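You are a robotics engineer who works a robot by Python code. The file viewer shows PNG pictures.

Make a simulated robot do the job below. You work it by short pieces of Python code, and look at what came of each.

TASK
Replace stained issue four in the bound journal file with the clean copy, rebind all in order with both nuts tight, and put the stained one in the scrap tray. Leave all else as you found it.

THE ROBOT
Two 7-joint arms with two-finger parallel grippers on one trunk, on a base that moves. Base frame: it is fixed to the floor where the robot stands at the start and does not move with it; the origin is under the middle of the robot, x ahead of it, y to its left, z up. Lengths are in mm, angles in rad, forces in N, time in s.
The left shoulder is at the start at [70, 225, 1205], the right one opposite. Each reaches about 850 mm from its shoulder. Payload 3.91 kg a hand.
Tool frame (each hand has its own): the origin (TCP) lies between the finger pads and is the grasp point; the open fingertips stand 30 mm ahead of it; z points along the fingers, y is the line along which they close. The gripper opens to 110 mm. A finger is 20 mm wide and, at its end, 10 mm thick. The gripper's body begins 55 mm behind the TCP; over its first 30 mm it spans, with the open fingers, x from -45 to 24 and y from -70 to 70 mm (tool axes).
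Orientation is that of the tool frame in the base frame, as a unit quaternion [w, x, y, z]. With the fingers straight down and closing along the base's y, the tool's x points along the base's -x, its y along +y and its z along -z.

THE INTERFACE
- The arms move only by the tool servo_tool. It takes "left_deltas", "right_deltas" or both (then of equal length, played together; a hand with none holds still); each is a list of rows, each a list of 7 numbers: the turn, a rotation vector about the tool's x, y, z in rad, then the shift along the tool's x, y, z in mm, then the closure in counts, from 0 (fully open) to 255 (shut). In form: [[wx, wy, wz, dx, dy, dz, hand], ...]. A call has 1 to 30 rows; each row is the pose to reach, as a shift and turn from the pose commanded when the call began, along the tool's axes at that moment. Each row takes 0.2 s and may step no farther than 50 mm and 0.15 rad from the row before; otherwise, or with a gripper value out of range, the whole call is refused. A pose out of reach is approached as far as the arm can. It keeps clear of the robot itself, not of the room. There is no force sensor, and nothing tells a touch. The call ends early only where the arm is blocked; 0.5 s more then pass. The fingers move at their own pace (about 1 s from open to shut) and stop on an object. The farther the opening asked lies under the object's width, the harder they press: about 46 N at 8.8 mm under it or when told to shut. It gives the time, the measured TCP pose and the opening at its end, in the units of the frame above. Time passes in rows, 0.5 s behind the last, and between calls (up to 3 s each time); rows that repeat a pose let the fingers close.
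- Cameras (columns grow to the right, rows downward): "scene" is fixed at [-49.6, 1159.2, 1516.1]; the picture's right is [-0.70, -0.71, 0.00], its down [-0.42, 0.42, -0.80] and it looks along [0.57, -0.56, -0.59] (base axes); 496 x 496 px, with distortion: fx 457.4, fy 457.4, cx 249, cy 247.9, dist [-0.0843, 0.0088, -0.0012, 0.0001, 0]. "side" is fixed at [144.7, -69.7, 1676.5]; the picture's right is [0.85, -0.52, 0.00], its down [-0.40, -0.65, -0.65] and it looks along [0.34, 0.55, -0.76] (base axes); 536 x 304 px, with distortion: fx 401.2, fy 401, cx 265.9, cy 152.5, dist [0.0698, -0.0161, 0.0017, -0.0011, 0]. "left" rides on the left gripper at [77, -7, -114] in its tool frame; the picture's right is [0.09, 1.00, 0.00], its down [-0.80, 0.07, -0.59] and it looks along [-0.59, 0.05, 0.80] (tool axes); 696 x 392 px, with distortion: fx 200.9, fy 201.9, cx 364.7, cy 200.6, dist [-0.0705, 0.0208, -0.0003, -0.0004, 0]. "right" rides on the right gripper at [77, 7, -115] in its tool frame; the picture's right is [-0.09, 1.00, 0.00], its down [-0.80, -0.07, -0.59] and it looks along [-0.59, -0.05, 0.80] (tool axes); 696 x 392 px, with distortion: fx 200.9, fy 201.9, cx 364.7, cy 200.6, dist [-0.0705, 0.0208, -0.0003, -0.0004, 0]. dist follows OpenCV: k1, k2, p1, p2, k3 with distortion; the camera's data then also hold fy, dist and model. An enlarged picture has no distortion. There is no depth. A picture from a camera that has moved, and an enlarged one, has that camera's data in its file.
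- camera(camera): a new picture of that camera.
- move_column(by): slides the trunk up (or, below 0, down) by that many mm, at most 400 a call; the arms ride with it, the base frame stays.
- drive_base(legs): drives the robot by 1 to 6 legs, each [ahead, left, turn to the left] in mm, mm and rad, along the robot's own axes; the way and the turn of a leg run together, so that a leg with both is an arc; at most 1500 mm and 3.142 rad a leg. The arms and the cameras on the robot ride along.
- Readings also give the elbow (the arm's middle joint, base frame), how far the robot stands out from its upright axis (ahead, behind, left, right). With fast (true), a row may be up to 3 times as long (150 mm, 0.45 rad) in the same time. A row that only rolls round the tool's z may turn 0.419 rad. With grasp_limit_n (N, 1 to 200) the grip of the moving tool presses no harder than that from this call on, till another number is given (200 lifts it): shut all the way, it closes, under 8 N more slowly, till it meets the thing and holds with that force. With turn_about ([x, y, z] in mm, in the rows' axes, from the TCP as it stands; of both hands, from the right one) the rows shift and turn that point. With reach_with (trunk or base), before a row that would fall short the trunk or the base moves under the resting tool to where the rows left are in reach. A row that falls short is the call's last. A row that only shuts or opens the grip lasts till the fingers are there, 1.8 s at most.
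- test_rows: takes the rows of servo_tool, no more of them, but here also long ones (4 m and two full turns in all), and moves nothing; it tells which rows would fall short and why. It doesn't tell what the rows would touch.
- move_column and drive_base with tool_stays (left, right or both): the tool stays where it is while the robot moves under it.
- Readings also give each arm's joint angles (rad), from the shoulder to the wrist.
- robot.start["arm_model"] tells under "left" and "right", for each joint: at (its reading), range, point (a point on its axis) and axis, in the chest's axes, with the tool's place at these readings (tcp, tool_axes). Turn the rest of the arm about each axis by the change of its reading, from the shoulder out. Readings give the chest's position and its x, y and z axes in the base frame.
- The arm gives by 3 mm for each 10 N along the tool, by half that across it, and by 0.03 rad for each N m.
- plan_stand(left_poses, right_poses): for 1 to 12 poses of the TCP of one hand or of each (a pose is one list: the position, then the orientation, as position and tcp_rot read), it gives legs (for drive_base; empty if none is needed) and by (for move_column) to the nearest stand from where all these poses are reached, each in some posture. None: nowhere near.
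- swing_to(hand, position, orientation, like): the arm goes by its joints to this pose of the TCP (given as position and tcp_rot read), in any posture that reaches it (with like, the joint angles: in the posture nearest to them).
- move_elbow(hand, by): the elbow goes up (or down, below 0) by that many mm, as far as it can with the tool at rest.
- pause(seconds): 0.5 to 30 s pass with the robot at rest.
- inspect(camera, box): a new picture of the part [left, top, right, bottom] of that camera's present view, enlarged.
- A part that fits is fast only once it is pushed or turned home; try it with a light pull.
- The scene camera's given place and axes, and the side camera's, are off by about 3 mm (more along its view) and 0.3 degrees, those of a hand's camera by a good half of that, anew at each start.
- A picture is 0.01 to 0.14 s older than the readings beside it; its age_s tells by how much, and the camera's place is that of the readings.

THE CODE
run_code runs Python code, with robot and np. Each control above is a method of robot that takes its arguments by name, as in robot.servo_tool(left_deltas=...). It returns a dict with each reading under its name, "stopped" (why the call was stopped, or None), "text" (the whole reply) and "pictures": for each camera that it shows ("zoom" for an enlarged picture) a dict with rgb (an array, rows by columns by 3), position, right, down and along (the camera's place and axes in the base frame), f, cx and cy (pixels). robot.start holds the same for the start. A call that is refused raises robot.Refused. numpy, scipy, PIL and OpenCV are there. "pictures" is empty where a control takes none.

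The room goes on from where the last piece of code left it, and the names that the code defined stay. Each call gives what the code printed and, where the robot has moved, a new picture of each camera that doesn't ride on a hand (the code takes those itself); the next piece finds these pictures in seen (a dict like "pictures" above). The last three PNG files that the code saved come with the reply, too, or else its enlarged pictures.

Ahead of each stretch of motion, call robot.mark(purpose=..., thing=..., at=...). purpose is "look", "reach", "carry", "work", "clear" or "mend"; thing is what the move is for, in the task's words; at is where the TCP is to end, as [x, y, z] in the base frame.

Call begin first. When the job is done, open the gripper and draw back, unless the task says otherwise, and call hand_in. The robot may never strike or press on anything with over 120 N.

Request:
begin()

```text
The code runs in /workdir/runs/start0.
time: 0.0
left_position: [387.6, 504.1, 1088.1]
left_tcp_rot: [-0.001, -0.001, 1.0, -0.001]
left_gripper_width: 110.2
left_joint angles: [-0.014, 2.244, -0.115, 1.752, -1.299, 0.637, 1.806]
left_elbow: [91.9, 459.2, 1391.5]
right_position: [439.2, 67.7, 1114.0]
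right_tcp_rot: [0.0, 0.0, 1.0, 0.0]
right_gripper_width: 110.1
right_joint angles: [2.515, -0.068, -2.128, 1.588, -0.901, 0.927, -3.002]
right_elbow: [251.5, -188.4, 1440.5]
trunk travel left (down, up): [-700.0, 240.0]
robot x, y, heading: [2.5, -0.0, 0.002]
stands out: [485.0, 265.0, 573.0, 284.0]
chest position: [3.9, 2.5, 1204.4]
chest axes: [[1.0, 0.0, -0.0033], [0.0, 1.0, -0.0024], [0.0033, 0.0024, 1.0]]
at 0 s; pictures: scene, side
```

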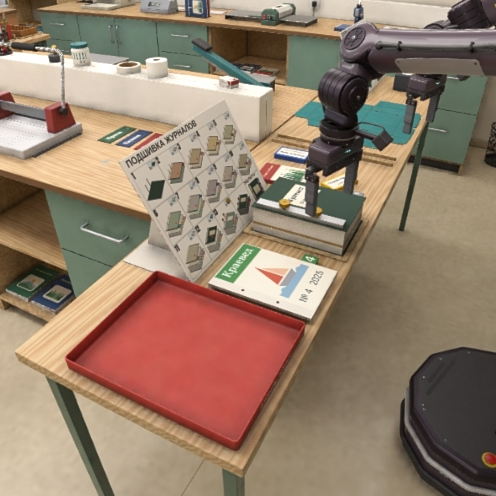

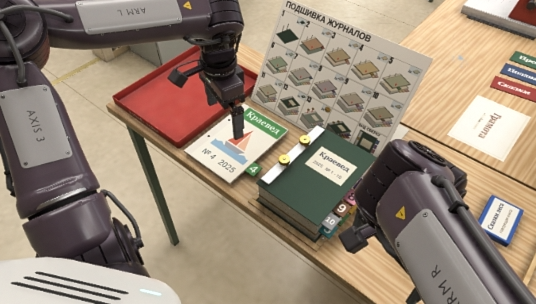

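```python
from PIL import Image
print(robot.start.keys())
print(robot.start['arm_model'])
def save(p,name,scale=1):
    im=Image.fromarray(p['rgb'])
    if scale!=1: im=im.resize((int(im.width*scale),int(im.height*scale)),Image.LANCZOS)
    im.save(name)
r=robot.inspect(camera='side',box=[245,0,440,160]); save(r['pictures']['zoom'],'a.png'); print(r['text'])
r=robot.inspect(camera='side',box=[240,110,390,250]); save(r['pictures']['zoom'],'b.png')
r=robot.inspect(camera='scene',box=[110,90,290,290]); save(r['pictures']['zoom'],'c.png')
print({k:v for k,v in r['pictures']['zoom'].items() if k!='rgb'})
```

```text
dict_keys(['stopped', 'text', 'time', 'left_position', 'left_tcp_rot', 'left_gripper_width', 'left_joint angles', 'left_elbow', 'right_position', 'right_tcp_rot', 'right_gripper_width', 'right_joint angles', 'right_elbow', 'trunk travel left (down, up)', 'robot x, y, heading', 'stands out', 'chest position', 'chest axes', 'pictures', 'arm_model'])
{'left': {'at': [-0.01344, 2.24502, -0.11606, 1.75179, -1.29852, 0.63635, 1.80694], 'range': [[-1.15192, 2.96706], [-0.40143, 2.56563], [-2.56563, 2.56563], [0.03491, 2.51327], [-1.46608, 1.46608], [-2.00713, 2.00713], [-3.00197, 3.00197]], 'point': [[66.0, 152.1, 0.8], [66.0, 222.1, 0.9], [66.6, 292.3, 57.3], [87.8, 457.5, 186.8], [369.3, 453.4, 138.5], [380.1, 496.9, 78.3], [380.4, 497.1, 23.3]], 'axis': [[0.0, -1.0, -0.0024], [0.9999, 0.0, -0.0102], [-0.0064, -0.7797, -0.6262], [-0.1237, 0.622, -0.7732], [-0.1849, -0.78, -0.5978], [-0.9723, 0.2338, -0.0042], [-0.0052, -0.0034, 1.0]], 'slides': [False, False, False, False, False, False, False], 'tcp': [381.1, 497.6, -111.7], 'tool_axes': [[-1.0, -0.0001, -0.0052], [-0.0001, 1.0, 0.0034], [0.0052, 0.0034, -1.0]]}, 'right': {'at': [2.51432, -0.06789, -2.12825, 1.58773,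 -0.90042, 0.92747, -3.00266], 'range': [[-1.15192, 2.96706], [-0.40143, 2.56563], [-2.56563, 2.56563], [0.03491, 2.51327], [-1.46608, 1.46608], [-2.00713, 2.00713], [-3.00197, 3.00197]], 'point': [[66.0, -157.9, 0.0], [66.0, -227.9, -0.1], [118.5, -222.0, 72.8], [248.8, -191.2, 235.7], [370.6, 51.6, 147.1], [430.2, 60.1, 102.5], [430.6, 60.3, 47.5]], 'axis': [[0.0, -1.0, -0.0024], [0.8115, 0.0014, -0.5843], [0.5829, 0.0659, 0.8098], [-0.7097, 0.5266, 0.468], [0.5895, 0.0802, 0.8038], [-0.1386, 0.9903, 0.0029], [0.0057, 0.0038, -1.0]], 'slides': [False, False, False, False, False, False, False], 'tcp': [431.3, 60.8, -87.5], 'tool_axes': [[-1.0, -0.0002, -0.0057], [-0.0002, 1.0, 0.0038], [0.0057, 0.0038, -1.0]]}}
1.93 times; it has an f, cx and cy of its own
{'position': array([ -49.6, 1159.2, 1516.1]), 'right': array([-0.7025, -0.7117,  0.    ]), 'down': array([-0.4231,  0.4177, -0.8041]), 'along': array([ 0.5722, -0.5649, -0.5945]), 'f': 1117.1, 'cx': 370.1, 'cy': 392.1, 'age_s': 0.035}
at 0 s; pictures: a.png, b.png, c.png
```

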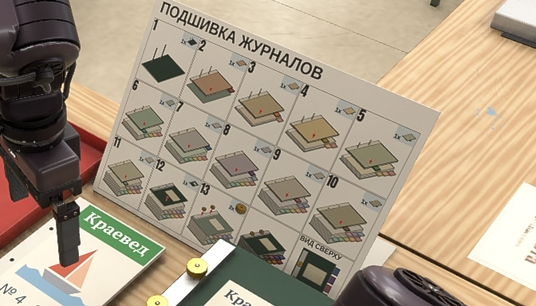

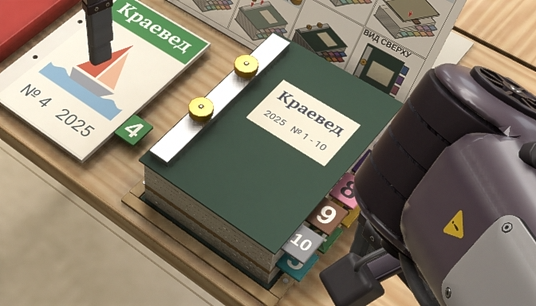

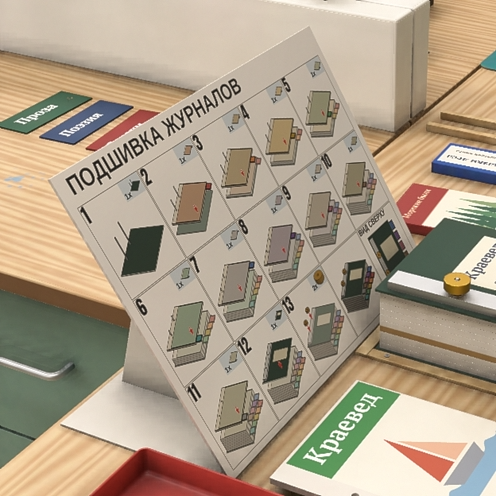

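```python
P0={}
for c in ['left','right','scene','side']:
    r=robot.camera(camera=c); P0[c]=r['pictures'][c]
    print({k:v for k,v in P0[c].items() if k!='rgb'})
save(P0['left'],'a.png',2); save(P0['right'],'b.png',2); save(P0['scene'],'c.png',2)
```

```text
{'position': array([ 312.5,  497. , 1202.3]), 'right': array([-0.0875,  0.9962, -0.002 ]), 'down': array([0.8022, 0.0717, 0.5927]), 'along': array([ 0.5906,  0.0503, -0.8054]), 'f': 200.9, 'cx': 364.7, 'cy': 200.6, 'fy': 201.9, 'dist': array([-0.0705,  0.0208, -0.0003, -0.0004,  0.    ]), 'model': 'radial', 'age_s': 0.033}
{'position': array([ 362.5,   73.4, 1229.4]), 'right': array([ 0.0877,  0.9961, -0.0015]), 'down': array([ 0.802 , -0.0697,  0.5933]), 'along': array([ 0.5909, -0.0532, -0.8051]), 'f': 200.9, 'cx': 364.7, 'cy': 200.6, 'fy': 201.9, 'dist': array([-0.0705,  0.0208, -0.0003, -0.0004,  0.    ]), 'model': 'radial', 'age_s': 0.038}
{'position': array([ -49.6, 1159.2, 1516.1]), 'right': array([-0.7025, -0.7117,  0.    ]), 'down': array([-0.4231,  0.4177, -0.8041]), 'along': array([ 0.5722, -0.5649, -0.5945]), 'f': 457.4, 'cx': 249.0, 'cy': 247.9, 'fy': 457.4, 'dist': array([-0.0843,  0.0088, -0.0012,  0.0001,  0.    ]), 'model': 'radial', 'age_s': 0.035}
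{'position': array([ 144.7,  -69.7, 1676.5]), 'right': array([ 0.8547, -0.5192,  0.    ]), 'down': array([-0.3957, -0.6514, -0.6474]), 'along': array([ 0.3361,  0.5534, -0.7621]), 'f': 401.2, 'cx': 265.9, 'cy': 152.5, 'fy': 401.0, 'dist': array([ 0.0698, -0.0161,  0.0017, -0.0011,  0.    ]), 'model': 'radial', 'age_s': 0.049}
at 0 s; pictures: a.png, b.png, c.png
```

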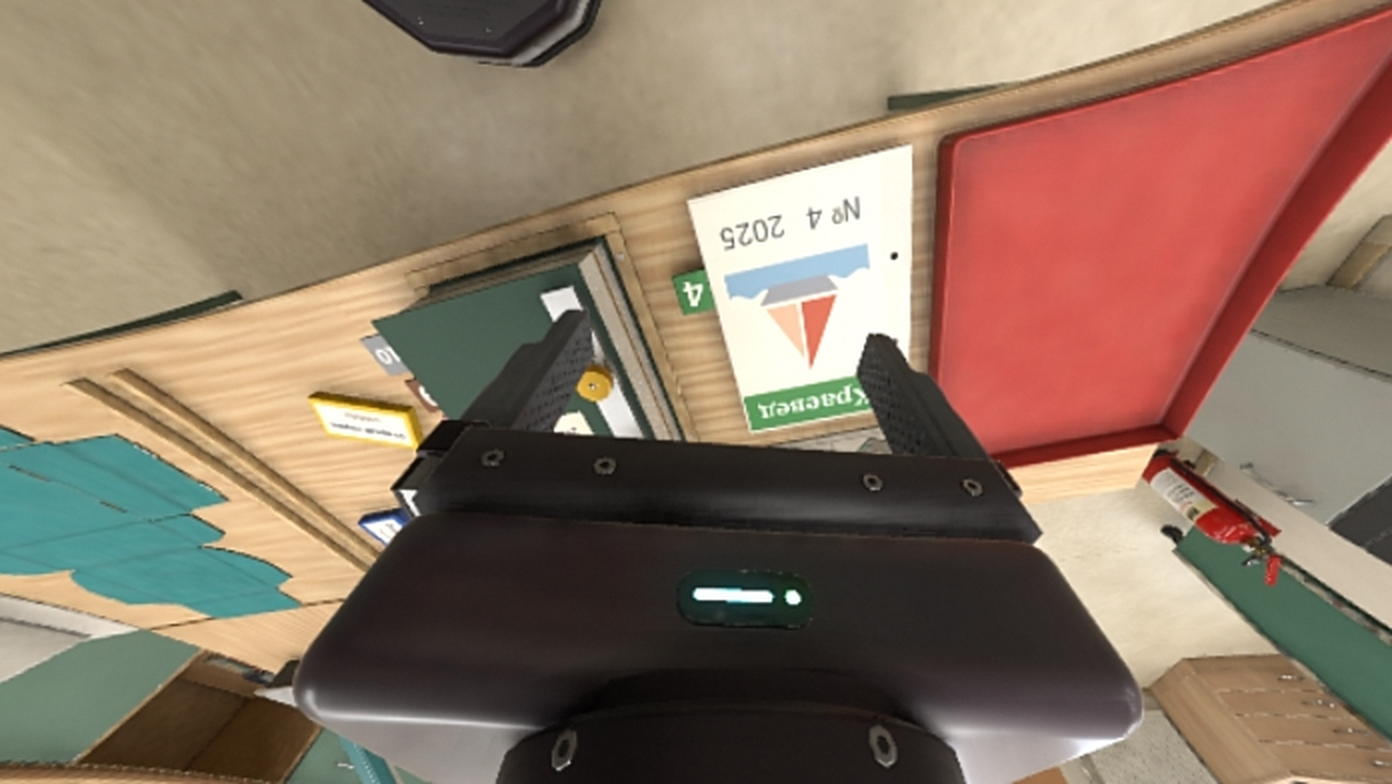

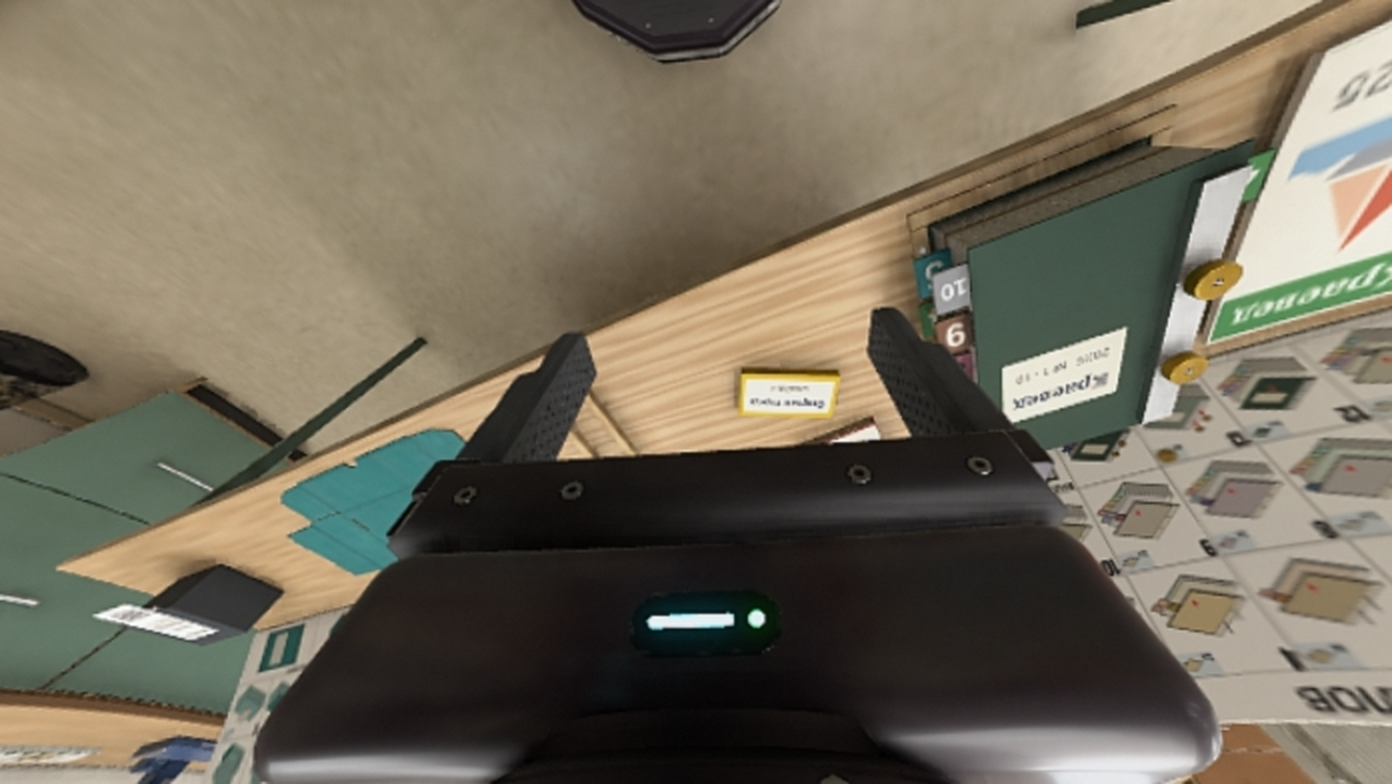

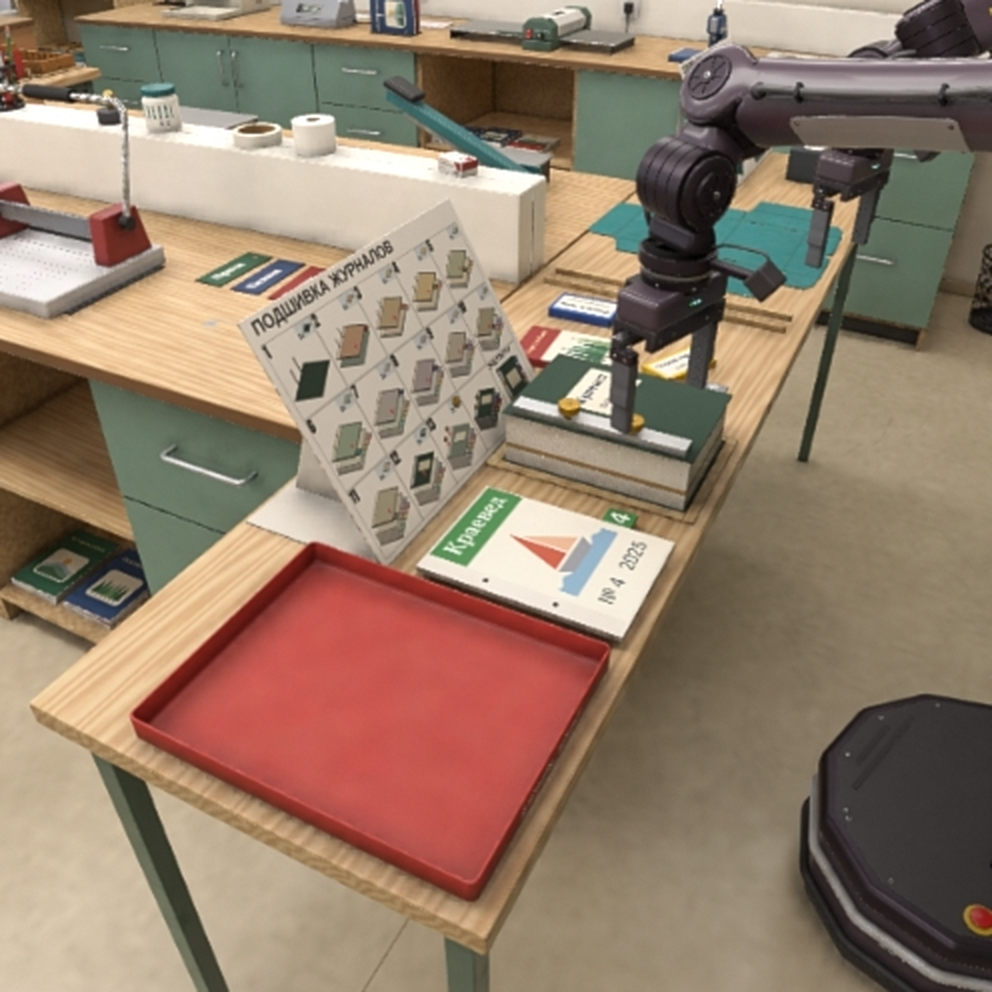

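```python
import cv2
from scipy.spatial.transform import Rotation as Rot
np.set_printoptions(precision=2,suppress=True,linewidth=160)
def ray(p,u,v):
    if 'dist' in p and p.get('dist') is not None:
        K=np.array([[p['f'],0,p['cx']],[0,p.get('fy',p['f']),p['cy']],[0,0,1]])
        x,y=cv2.undistortPointsIter(np.array([[[u,v]]],float),K,np.array(p['dist'],float),None,None,(cv2.TERM_CRITERIA_COUNT|cv2.TERM_CRITERIA_EPS,100,1e-9))[0,0]
    else:
        x=(u-p['cx'])/p['f']; y=(v-p['cy'])/p.get('fy',p['f'])
    d=np.array(p['right'])*x+np.array(p['down'])*y+np.array(p['along'])
    return np.array(p['position'],float),d/np.linalg.norm(d)
def proj(p,X):
    X=np.atleast_2d(np.array(X,float))-p['position']
    c=np.c_[X@p['right'],X@p['down'],X@p['along']]
    x=c[:,0]/c[:,2]; y=c[:,1]/c[:,2]
    if 'dist' in p and p.get('dist') is not None:
        k1,k2,p1,p2,k3=p['dist']; r2=x*x+y*y; s=1+k1*r2+k2*r2*r2+k3*r2**3
        x,y=x*s+2*p1*x*y+p2*(r2+2*x*x), y*s+p1*(r2+2*y*y)+2*p2*x*y
    return np.c_[p['f']*x+p['cx'],p.get('fy',p['f'])*y+p['cy']].squeeze()
def onz(p,u,v,z):
    o,d=ray(p,u,v); return o+d*(z-o[2])/d[2]
def tri(obs):
    A=np.zeros((3,3));b=np.zeros(3)
    rs=[ray(*o) for o in obs]
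    for o,d in rs:
        M=np.eye(3)-np.outer(d,d);A+=M;b+=M@o
    X=np.linalg.solve(A,b)
    return X,np.array([np.linalg.norm(np.cross(X-o,d)) for o,d in rs])
def zoom(cam,box,name=None,scale=1):
    p=robot.inspect(camera=cam,box=[int(b) for b in box])['pictures']['zoom']
    if name: save(p,name,scale)
    return p
Z1=zoom('scene',[240,170,380,280],'a.png',2)
Z2=zoom('side',[245,115,375,250],'b.png',2)
Z3=zoom('right',[440,40,660,240],'c.png',2)
for z in (Z1,Z2,Z3): print(z['rgb'].shape,z['f'],z['cx'],z['cy'])
```

```text
(496, 496, 3) 1606.4 31.7 328.9
(306, 536, 3) 913.8 168.0 85.3
(390, 696, 3) 370.3 -8.8 313.1
at 0 s; pictures: a.png, b.png, c.png
```

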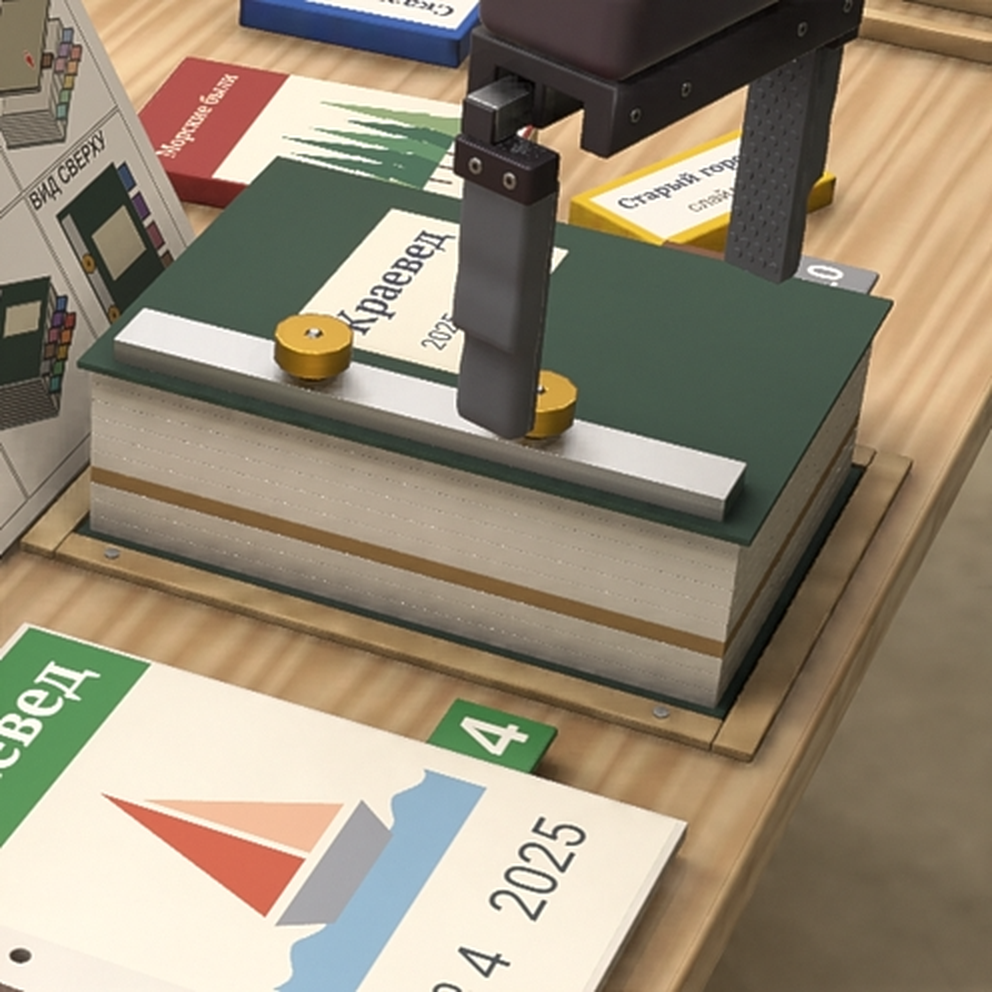

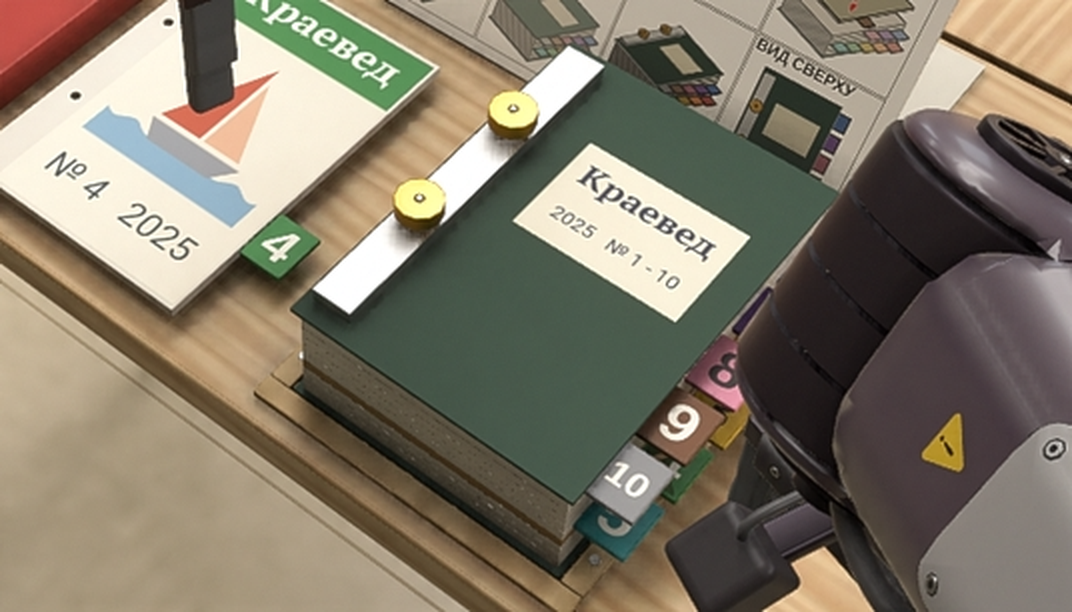

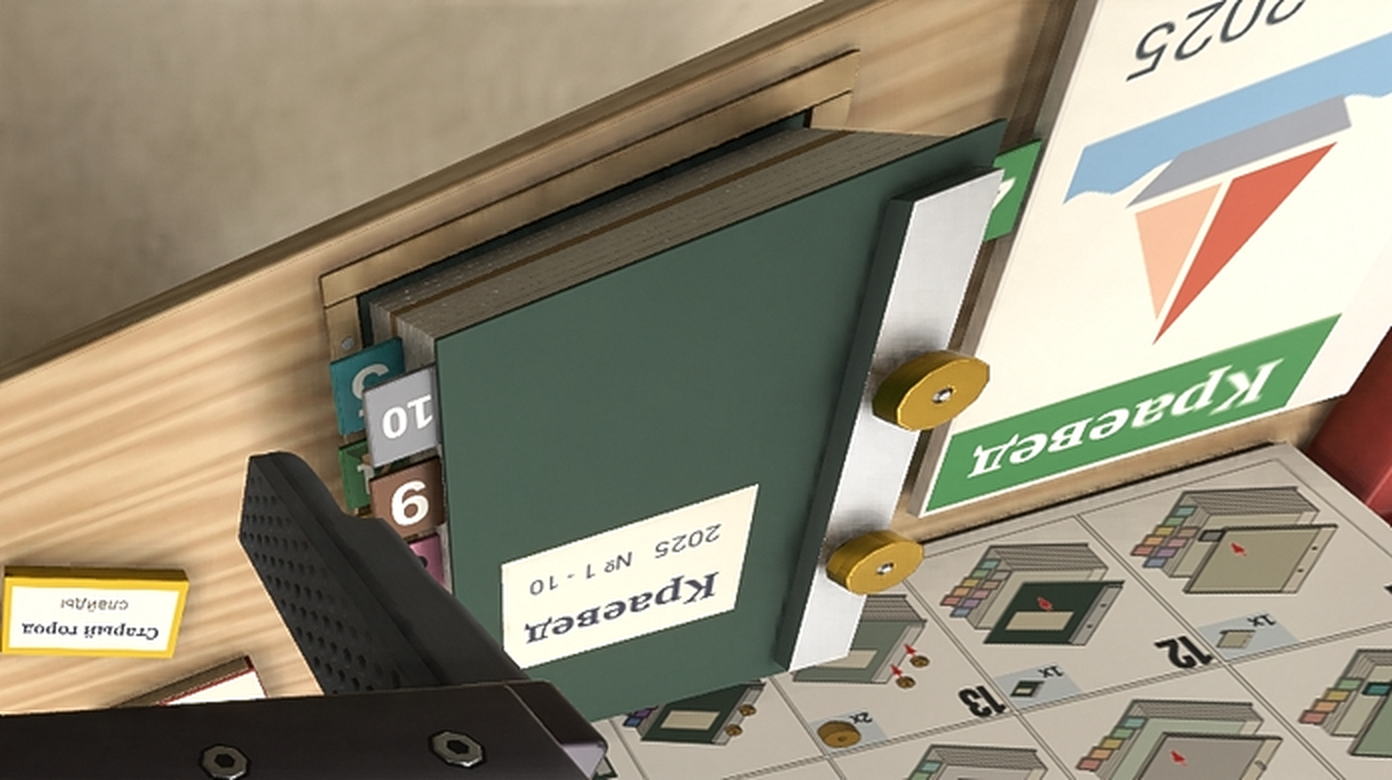

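```python
def o2(p,u,v,s=2): return (p,(u+.5)/s-.5,(v+.5)/s-.5)
pts={
'nutFar':[o2(Z1,314,333),o2(Z2,513,108),o2(Z3,884,569)],
'nutNear':[o2(Z1,543,391),o2(Z2,419,198),o2(Z3,942,396)],
'covNL':[o2(Z1,752,543),o2(Z2,291,309),o2(Z3,1005,119)],
'covNR':[o2(Z1,893,299),o2(Z2,573,503),o2(Z3,437,339)],
'barNL':[o2(Z1,726,502),o2(Z2,313,290),o2(Z3,1003,169)],
'barNR':[o2(Z1,746,464),o2(Z2,350,314),o2(Z3,913,200)],
'barFL':[o2(Z1,114,340),o2(Z2,570,46)],
'barFR':[o2(Z1,146,309),o2(Z2,604,65),o2(Z3,790,671)],
'frameNL':[o2(Z1,752,757),o2(Z2,255,391),o2(Z3,860,51)],
'frameNR':[o2(Z1,912,460),o2(Z3,320,277)],
'cleanNR':[o2(Z1,686,822),o2(Z2,173,311)],
'cleanFR':[o2(Z1,24,624),o2(Z2,439,68),o2(Z3,919,516)],
'hole':[o2(Z1,20,955),o2(Z2,168,22)],
}
M={}
for k,v in pts.items():
    M[k],e=tri(v); print(k,M[k],e)
```

```text
nutFar [561.62 439.12 960.03] [2.68 1.54 1.3 ]
nutNear [484.78 413.12 960.01] [3.38 2.2  1.48]
covNL [402.67 404.28 934.29] [2.26 2.87 1.6 ]
covNR [458.42 240.26 933.73] [1.74 2.57 0.86]
barNL [415.28 402.9  943.45] [2.29 2.38 1.52]
barNR [423.04 380.33 943.5 ] [1.57 2.52 1.41]
barFL [624.33 471.55 943.73] [2.25 2.25]
barFR [630.85 449.53 945.56] [3.31 1.93 1.57]
frameNL [384.42 413.9  862.11] [1.93 3.05 1.69]
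frameNR [448.2  220.88 859.44] [0.19 0.19]
cleanNR [369.66 472.29 875.78] [1.28 1.28]
cleanFR [590.11 547.99 878.35] [1.75 1.65 1.27]
hole [469.51 666.16 878.13] [1.09 1.09]
at 0 s; pictures: none, as the robot has not moved
```

```python
Z4=zoom('side',[305,180,372,250],'a.png',2.5)
Z5=zoom('scene',[200,235,345,330],'b.png',2.5)
Z6=zoom('side',[180,125,280,195],'c.png',2.5)
```

```text
at 0 s; pictures: a.png, b.png, c.png
```

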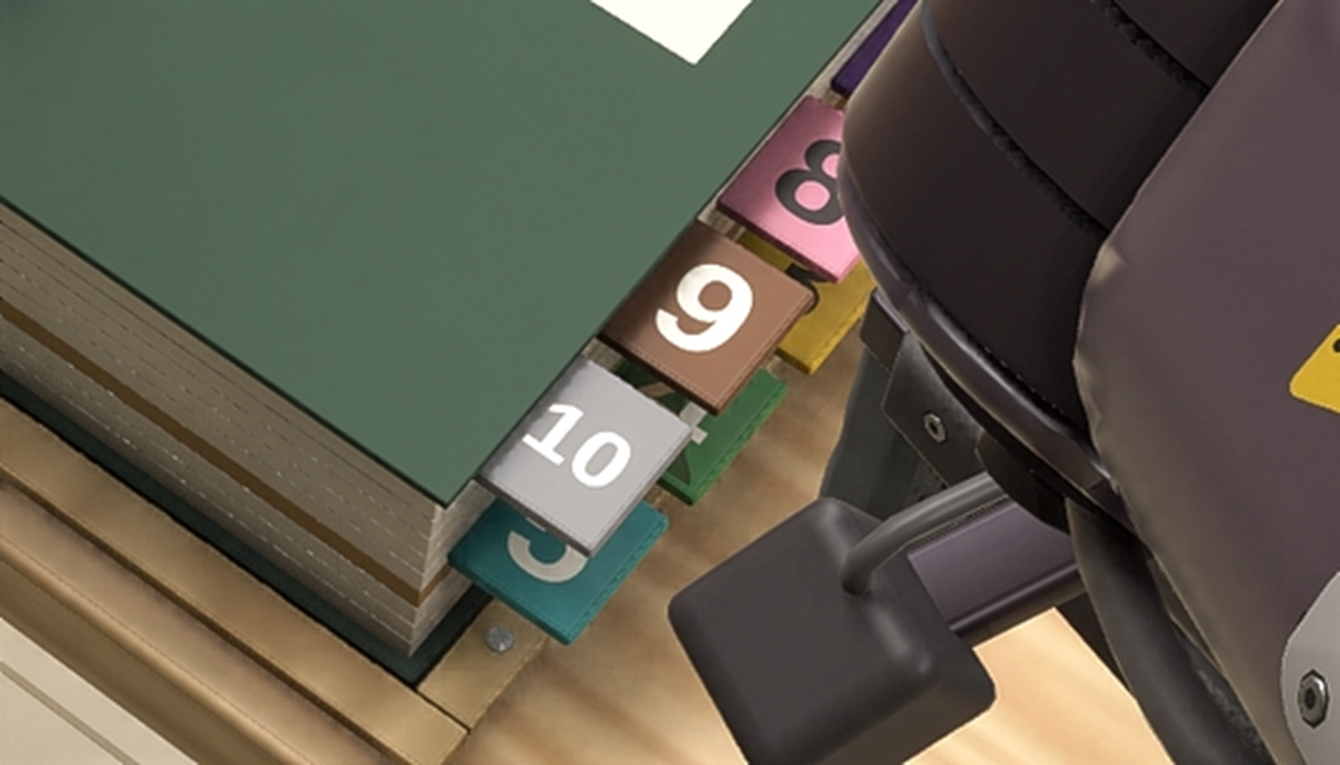

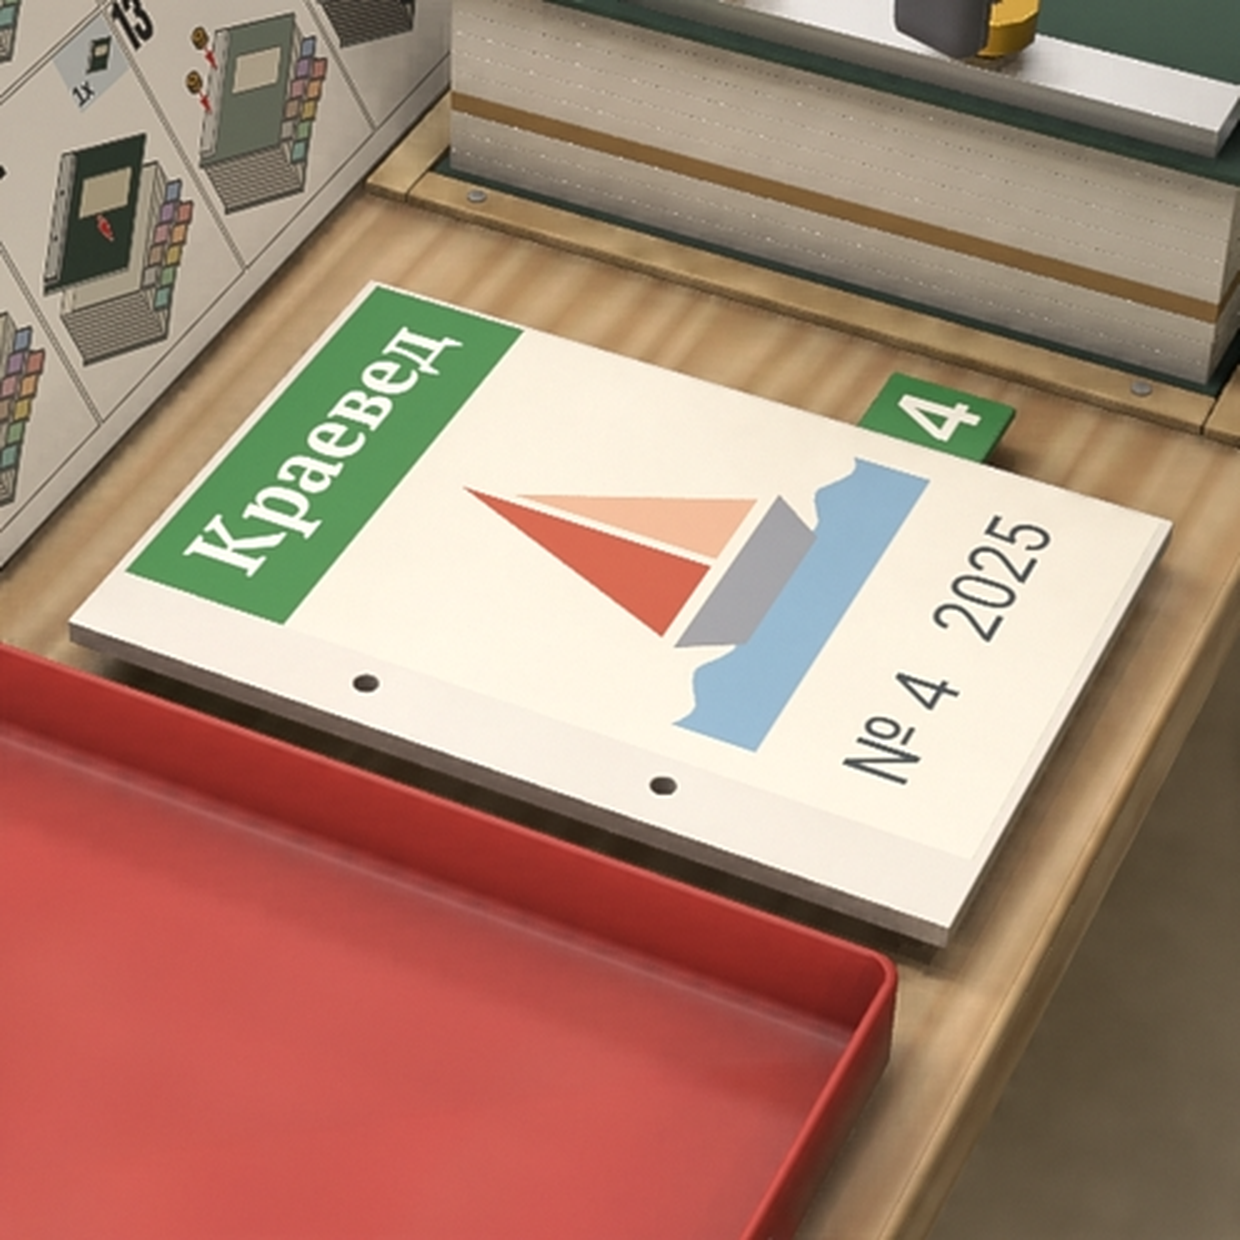

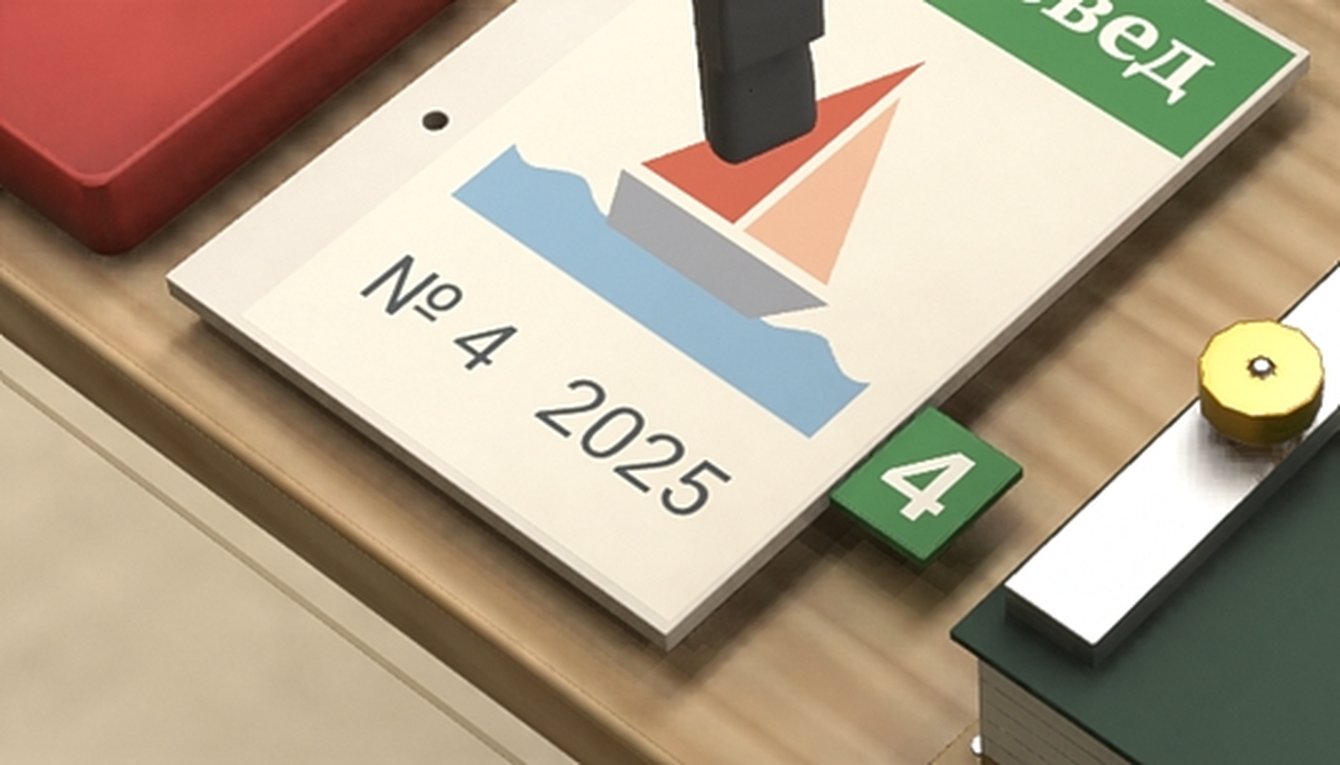

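```python
Z7=zoom('right',[435,95,515,200],'a.png',2)
Z8=zoom('left',[320,60,480,225],'b.png',2)
Z9=zoom('scene',[255,120,420,200],'c.png',2.5)
```

```text
at 0 s; pictures: a.png, b.png, c.png
```

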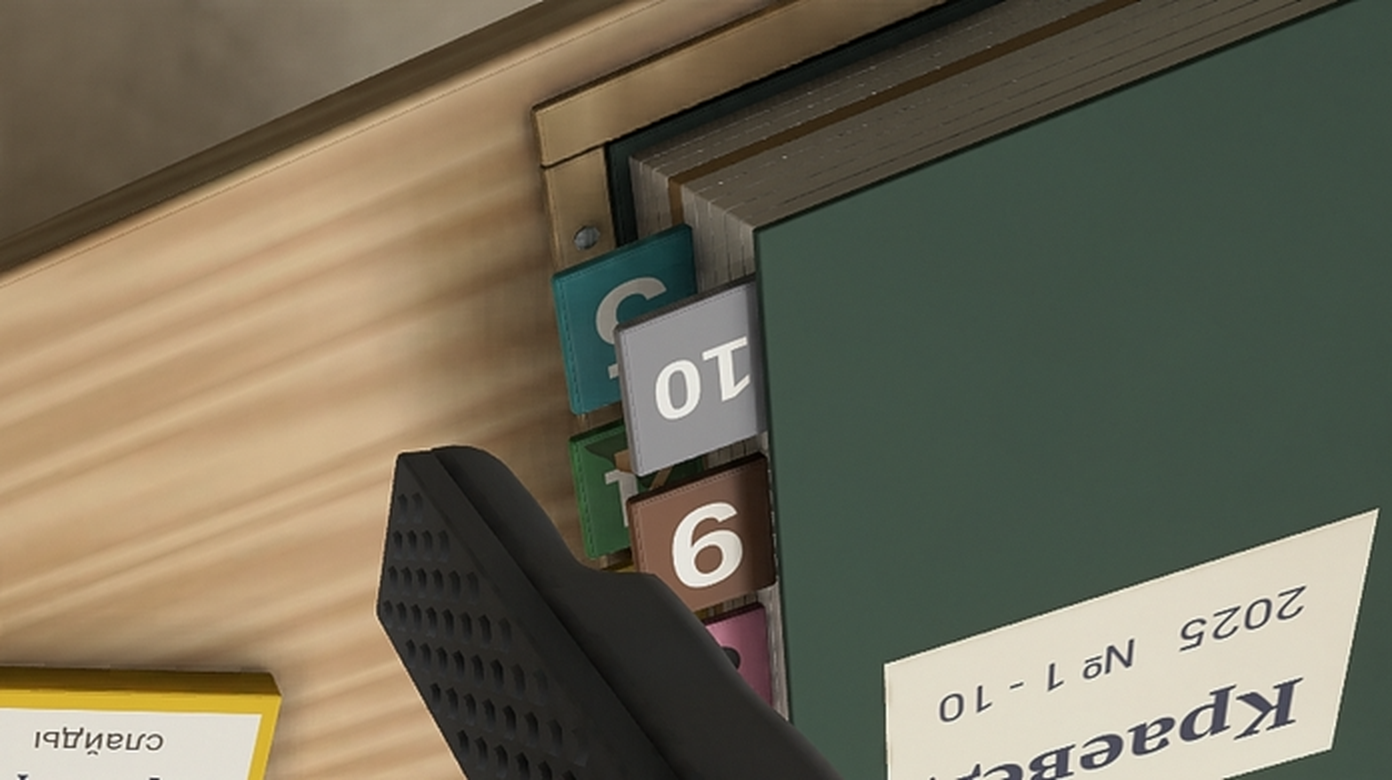

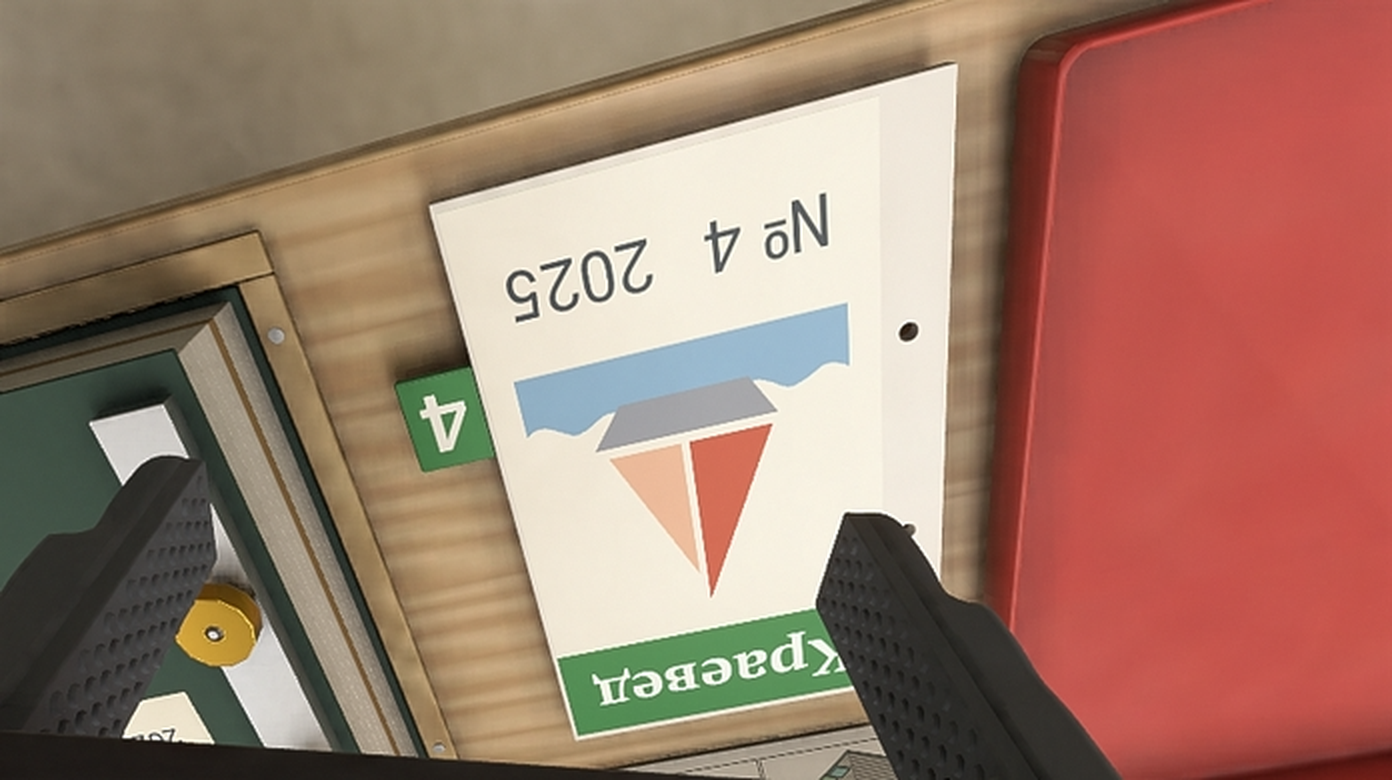

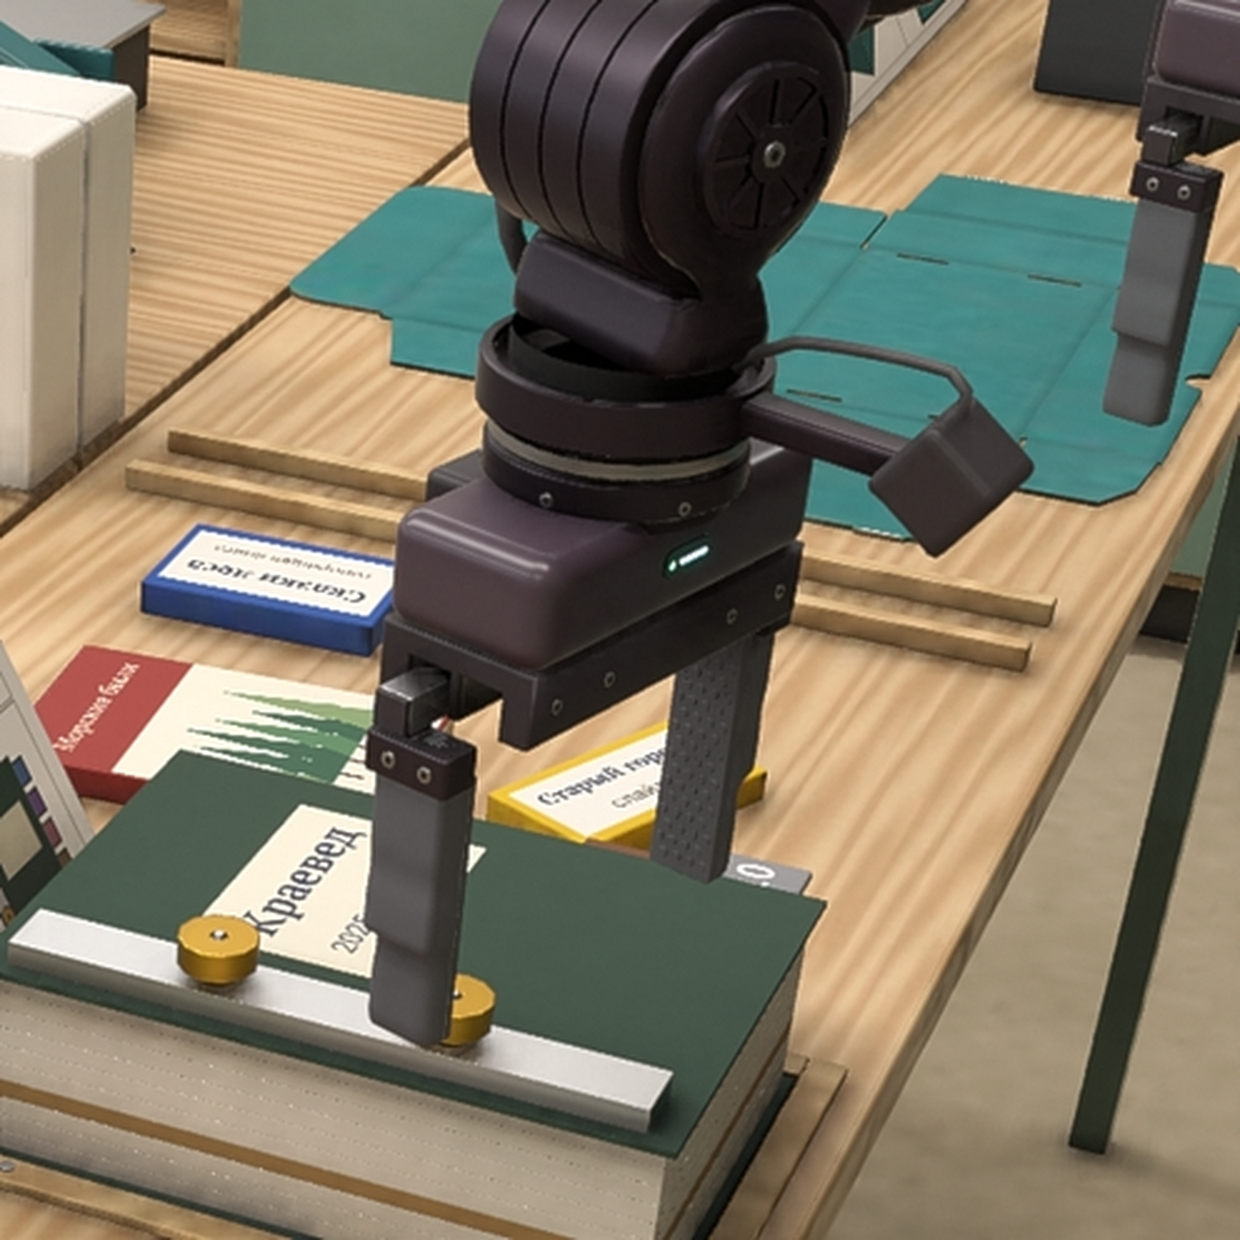

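```python
from scipy.optimize import least_squares
for z,c in [(Z1,'scene'),(Z2,'side'),(Z3,'right'),(Z4,'side'),(Z5,'scene'),(Z6,'side'),(Z7,'right'),(Z8,'left'),(Z9,'scene')]: z['cam']=c
for c in P0: P0[c]['cam']=c
CAMS=['scene','side','left','right']
CORR={c:np.zeros(6) for c in CAMS}
def fix(p,corr=None):
    c=(corr or CORR)[p['cam']]
    R=np.c_[p['right'],p['down'],p['along']]
    q=dict(p); q['position']=np.array(p['position'])+R@c[:3]
    R2=R@Rot.from_rotvec(c[3:]).as_matrix()
    q['right'],q['down'],q['along']=R2.T
    return q
def zoom(cam,box,name=None,scale=2):
    p=robot.inspect(camera=cam,box=[int(round(b)) for b in box])['pictures']['zoom']; p['cam']=cam; p['s']=scale
    if name: save(p,name,scale)
    return p
for z,s in [(Z1,2),(Z2,2),(Z3,2),(Z4,2.5),(Z5,2.5),(Z6,2.5),(Z7,2),(Z8,2),(Z9,2.5)]: z['s']=s
for c in P0: P0[c]['s']=2
def ob(p,u,v): s=p['s']; return (p,(u+.5)/s-.5,(v+.5)/s-.5)
OBS={
'nutF':[ob(Z1,314,333),ob(Z2,513,108),ob(Z3,884,569),ob(Z9,220,936)],
'nutN':[ob(Z2,419,198),ob(Z3,942,396),ob(Z6,1262,366),ob(Z8,214,634),ob(Z9,457,996)],
'covNL':[ob(Z1,752,543),ob(Z3,1005,119),ob(Z6,951,634),ob(Z8,176,351),ob(Z9,676,1157)],
'covNR':[ob(Z1,893,299),ob(Z4,447,503),ob(Z7,756,231),ob(Z9,826,901)],
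'barNL':[ob(Z1,726,502),ob(Z3,1003,169),ob(Z6,1006,586),ob(Z8,165,404)],
'barNR':[ob(Z1,746,464),ob(Z3,913,200),ob(Z6,1095,644),ob(Z8,90,422)],
'barFL':[ob(Z1,114,340),ob(Z2,570,46)],
'barFR':[ob(Z1,146,309),ob(Z2,604,65),ob(Z3,790,671)],
'cleanNR':[ob(Z5,1173,523),ob(Z6,666,635),ob(Z8,430,206)],
'cleanNL':[ob(Z5,948,929),ob(Z6,166,277),ob(Z8,957,64)],
'cleanFR':[ob(Z5,373,281),ob(Z6,1310,54),ob(Z8,577,740),ob(Z3,919,516)],
'holeN':[ob(Z5,663,786),ob(Z6,435,121),ob(Z8,908,331)],
'holeF':[ob(Z5,366,684),ob(Z2,168,22)],
'sail':[ob(Z5,464,487),ob(Z6,925,62),ob(Z8,711,598),ob(Z3,1154,345)],
'ctabON':[ob(Z5,1016,408),ob(Z6,922,560),ob(Z8,395,383)],
'ctabOF':[ob(Z5,893,373),ob(Z6,1023,472),ob(Z8,422,472)],
'screwNL':[ob(Z5,1141,388),ob(Z8,277,336)],
'screwFL':[ob(Z5,477,197),ob(Z8,439,747)],
'screwNR':[ob(Z4,499,639),ob(Z7,587,237)],
't10ON':[ob(Z4,589,549),ob(Z7,616,329),ob(Z1,879,273)],
't10OF':[ob(Z4,696,428),ob(Z7,637,476)],
't5ON':[ob(Z4,567,633),ob(Z7,553,277)],
't5OF':[ob(Z4,668,517),ob(Z7,573,415)],
't4ON':[ob(Z4,691,497),ob(Z7,569,438)],
't4OF':[ob(Z4,787,386),ob(Z7,587,558)],
't9ON':[ob(Z4,720,406),ob(Z7,628,502)],
'labNL':[ob(Z2,513,220),ob(Z7,1379,509)],
'labNR':[ob(Z4,694,64),ob(Z7,885,663),ob(Z1,568,251)],
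'labFL':[ob(Z2,591,143),ob(Z7,1332,749),ob(Z1,301,311)],
'labFR':[ob(Z2,750,237),ob(Z1,391,209)],
'frameNL':[ob(Z1,752,757),ob(Z2,255,391),ob(Z3,860,51),ob(Z8,259,232)],
'frameNR':[ob(Z1,912,460),ob(Z7,534,108)],
}
def T(obs): return tri([(fix(p),u,v) for p,u,v in obs])
def bundle(verbose=True):
    names=list(OBS); X0=np.array([T(OBS[n])[0] for n in names])
    sig={'scene':[3,3,5,.004,.004,.004],'side':[3,3,5,.004,.004,.004],'left':[1.5,1.5,2,.0025,.0025,.0025],'right':[1.5,1.5,2,.0025,.0025,.0025]}
    S=np.concatenate([sig[c] for c in CAMS])
    def res(x):
        corr={c:(x[:24]*S)[6*i:6*i+6] for i,c in enumerate(CAMS)}
        X=x[24:].reshape(-1,3); out=[x[:24]]; cache={}
        for n,Xi in zip(names,X):
            for p,u,v in OBS[n]:
                if id(p) not in cache: cache[id(p)]=fix(p,corr)
                q=cache[id(p)]; d=np.linalg.norm(Xi-q['position'])
                e=(proj(q,Xi)-[u,v])*d/q['f']
                out.append(e/np.hypot(0.3,0.6*d/q['f']))
        return np.concatenate(out)
    x0=np.r_[np.concatenate([CORR[c] for c in CAMS])/S,X0.ravel()]
    s=least_squares(res,x0,loss='soft_l1',f_scale=2)
    for i,c in enumerate(CAMS): CORR[c]=(s.x[:24]*S)[6*i:6*i+6]
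    for n,Xi in zip(names,s.x[24:].reshape(-1,3)): M[n]=Xi
    if verbose:
        print('rms',np.sqrt(np.mean(s.fun**2)))
        for c in CAMS: print(c,CORR[c][:3],np.degrees(CORR[c][3:]))
M={}
bundle()
O=(M['nutF']+M['nutN'])/2; O[2]=0
d=(M['barFR']+M['barFL']-M['barNL']-M['barNR']); TH=np.arctan2(d[1],d[0]); print(O,np.degrees(TH))
def setframe():
    global U,V,RB
    U=np.array([np.cos(TH),np.sin(TH),0]); V=np.array([-np.sin(TH),np.cos(TH),0]); RB=np.c_[U,V,[0,0,1]]
setframe()
def toB(X): return (np.array(X)-O)@RB
def toW(b): return O+np.array(b,float)@RB.T
for n in OBS: print(n,toB(M[n]),T(OBS[n])[1])
```

```text
rms 0.5666520444351761
scene [-0.3  -1.92 -1.55] [ 0.05  0.04 -0.21]
side [ 0.3   1.69 -3.47] [-0.04  0.02  0.17]
left [-0.28  0.17 -2.71] [0.   0.03 0.04]
right [ 0.95 -0.48  3.8 ] [-0.14 -0.15 -0.11]
[524.33 422.78   0.  ] 18.547843575019222
nutF [ 40.18   0.13 959.65] [0.04 0.44 0.42 0.43]
nutN [-40.18  -0.13 959.85] [0.38 0.52 0.35 0.27 1.  ]
covNL [-121.3    17.65  934.27] [0.77 0.27 0.25 0.51 0.24]
covNR [-121.22 -155.58  935.06] [0.36 0.28 0.17 0.33]
barNL [-109.8    11.97  943.79] [0.68 0.45 0.05 0.22]
barNR [-109.9   -11.96  944.1 ] [0.21 0.51 0.33 0.03]
barFL [110.24  11.55 944.01] [0.36 0.36]
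barFR [109.21 -11.55 945.09] [0.69 0.55 0.18]
cleanNR [-132.4    94.05  877.62] [0.08 0.08 0.1 ]
cleanNL [-132.43  258.86  877.78] [0.04 0.15 0.12]
cleanFR [101.98  93.97 878.01] [0.19 0.46 0.55 0.48]
holeN [-55.16 245.33 877.97] [0.28 0.25 0.39]
holeF [ 24.95 245.78 878.41] [0. 0.]
sail [ 37.68 165.46 878.57] [0.13 0.17 0.34 0.13]
ctabON [-79.01  64.42 876.23] [0.25 0.11 0.35]
ctabOF [-43.53  63.68 875.21] [0.48 0.57 0.36]
screwNL [-102.45   25.45  864.8 ] [0.05 0.05]
screwFL [102.98  25.09 864.18] [0.03 0.03]
screwNR [-101.69 -163.19  863.07] [0.29 0.29]
t10ON [-109.61 -181.27  930.22] [0.35 0.34 0.04]
t10OF [ -78.05 -183.42  936.95] [0.05 0.05]
t5ON [-105.97 -179.23  888.41] [0.68 0.68]
t5OF [ -68.44 -178.99  885.28] [0.11 0.11]
t4ON [ -57.09 -178.2   876.68] [0.32 0.32]
t4OF [ -27.95 -181.55  887.68] [0.33 0.33]
t9ON [ -60.81 -180.35  919.65] [0.22 0.22]
labNL [ -4.87 -34.96 936.47] [0.01 0.01]
labNR [  -4.77 -134.89  935.9 ] [0.28 0.34 0.13]
labFL [ 60.53 -38.64 941.52] [0.61 0.99 0.75]
labFR [  65.56 -135.07  935.51] [0.11 0.11]
frameNL [-135.98   32.25  862.46] [0.51 0.55 0.4  0.44]
frameNR [-136.15 -170.24  862.31] [0.16 0.16]
at 0 s; pictures: none, as the robot has not moved
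```

```python
def ortho(p,z,ur,vr,res=1.0,grid=50):
    q=fix(p)
    us=np.arange(ur[1],ur[0],-res); vs=np.arange(vr[1],vr[0],-res)
    UU,VV=np.meshgrid(us,vs,indexing='ij')
    X=toW(np.c_[UU.ravel(),VV.ravel(),np.full(UU.size,z)])
    px=proj(q,X).astype(np.float32)
    c=(X-q['position']); bad=(c@q['along'])/np.linalg.norm(c,axis=1)<0.35
    px[bad]=-10
    im=cv2.remap(p['rgb'],px[:,0].reshape(UU.shape),px[:,1].reshape(UU.shape),cv2.INTER_CUBIC)
    im=np.ascontiguousarray(im)
    if grid:
        ov=im.copy()
        for u in np.arange(np.ceil(ur[0]/grid)*grid,ur[1],grid):
            r=int(round((ur[1]-u)/res)); cv2.line(ov,(0,r),(im.shape[1],r),(0,255,255),1); cv2.putText(im,'%d'%u,(2,r-2),0,.4,(255,0,255),1); cv2.putText(ov,'%d'%u,(2,r-2),0,.4,(255,0,255),1)
        for v in np.arange(np.ceil(vr[0]/grid)*grid,vr[1],grid):
            r=int(round((vr[1]-v)/res)); cv2.line(ov,(r,0),(r,im.shape[0]),(0,255,255),1); cv2.putText(im,'%d'%v,(r+2,12),0,.4,(255,0,255),1); cv2.putText(ov,'%d'%v,(r+2,12),0,.4,(255,0,255),1)
        im=cv2.addWeighted(im,.6,ov,.4,0)
    return im
Image.fromarray(ortho(P0['scene'],859,(-250,450),(-800,700),1.0)).save('a.png')
Zr=zoom('right',[250,60,520,260])
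Zl=zoom('left',[60,100,260,290])
Image.fromarray(ortho(Zr,859,(-250,250),(-800,0),.7)).save('b.png')
Image.fromarray(ortho(P0['left'],859,(-250,450),(-800,700),1.0)).save('c.png')
```

```text
at 0 s; pictures: a.png, b.png, c.png
```

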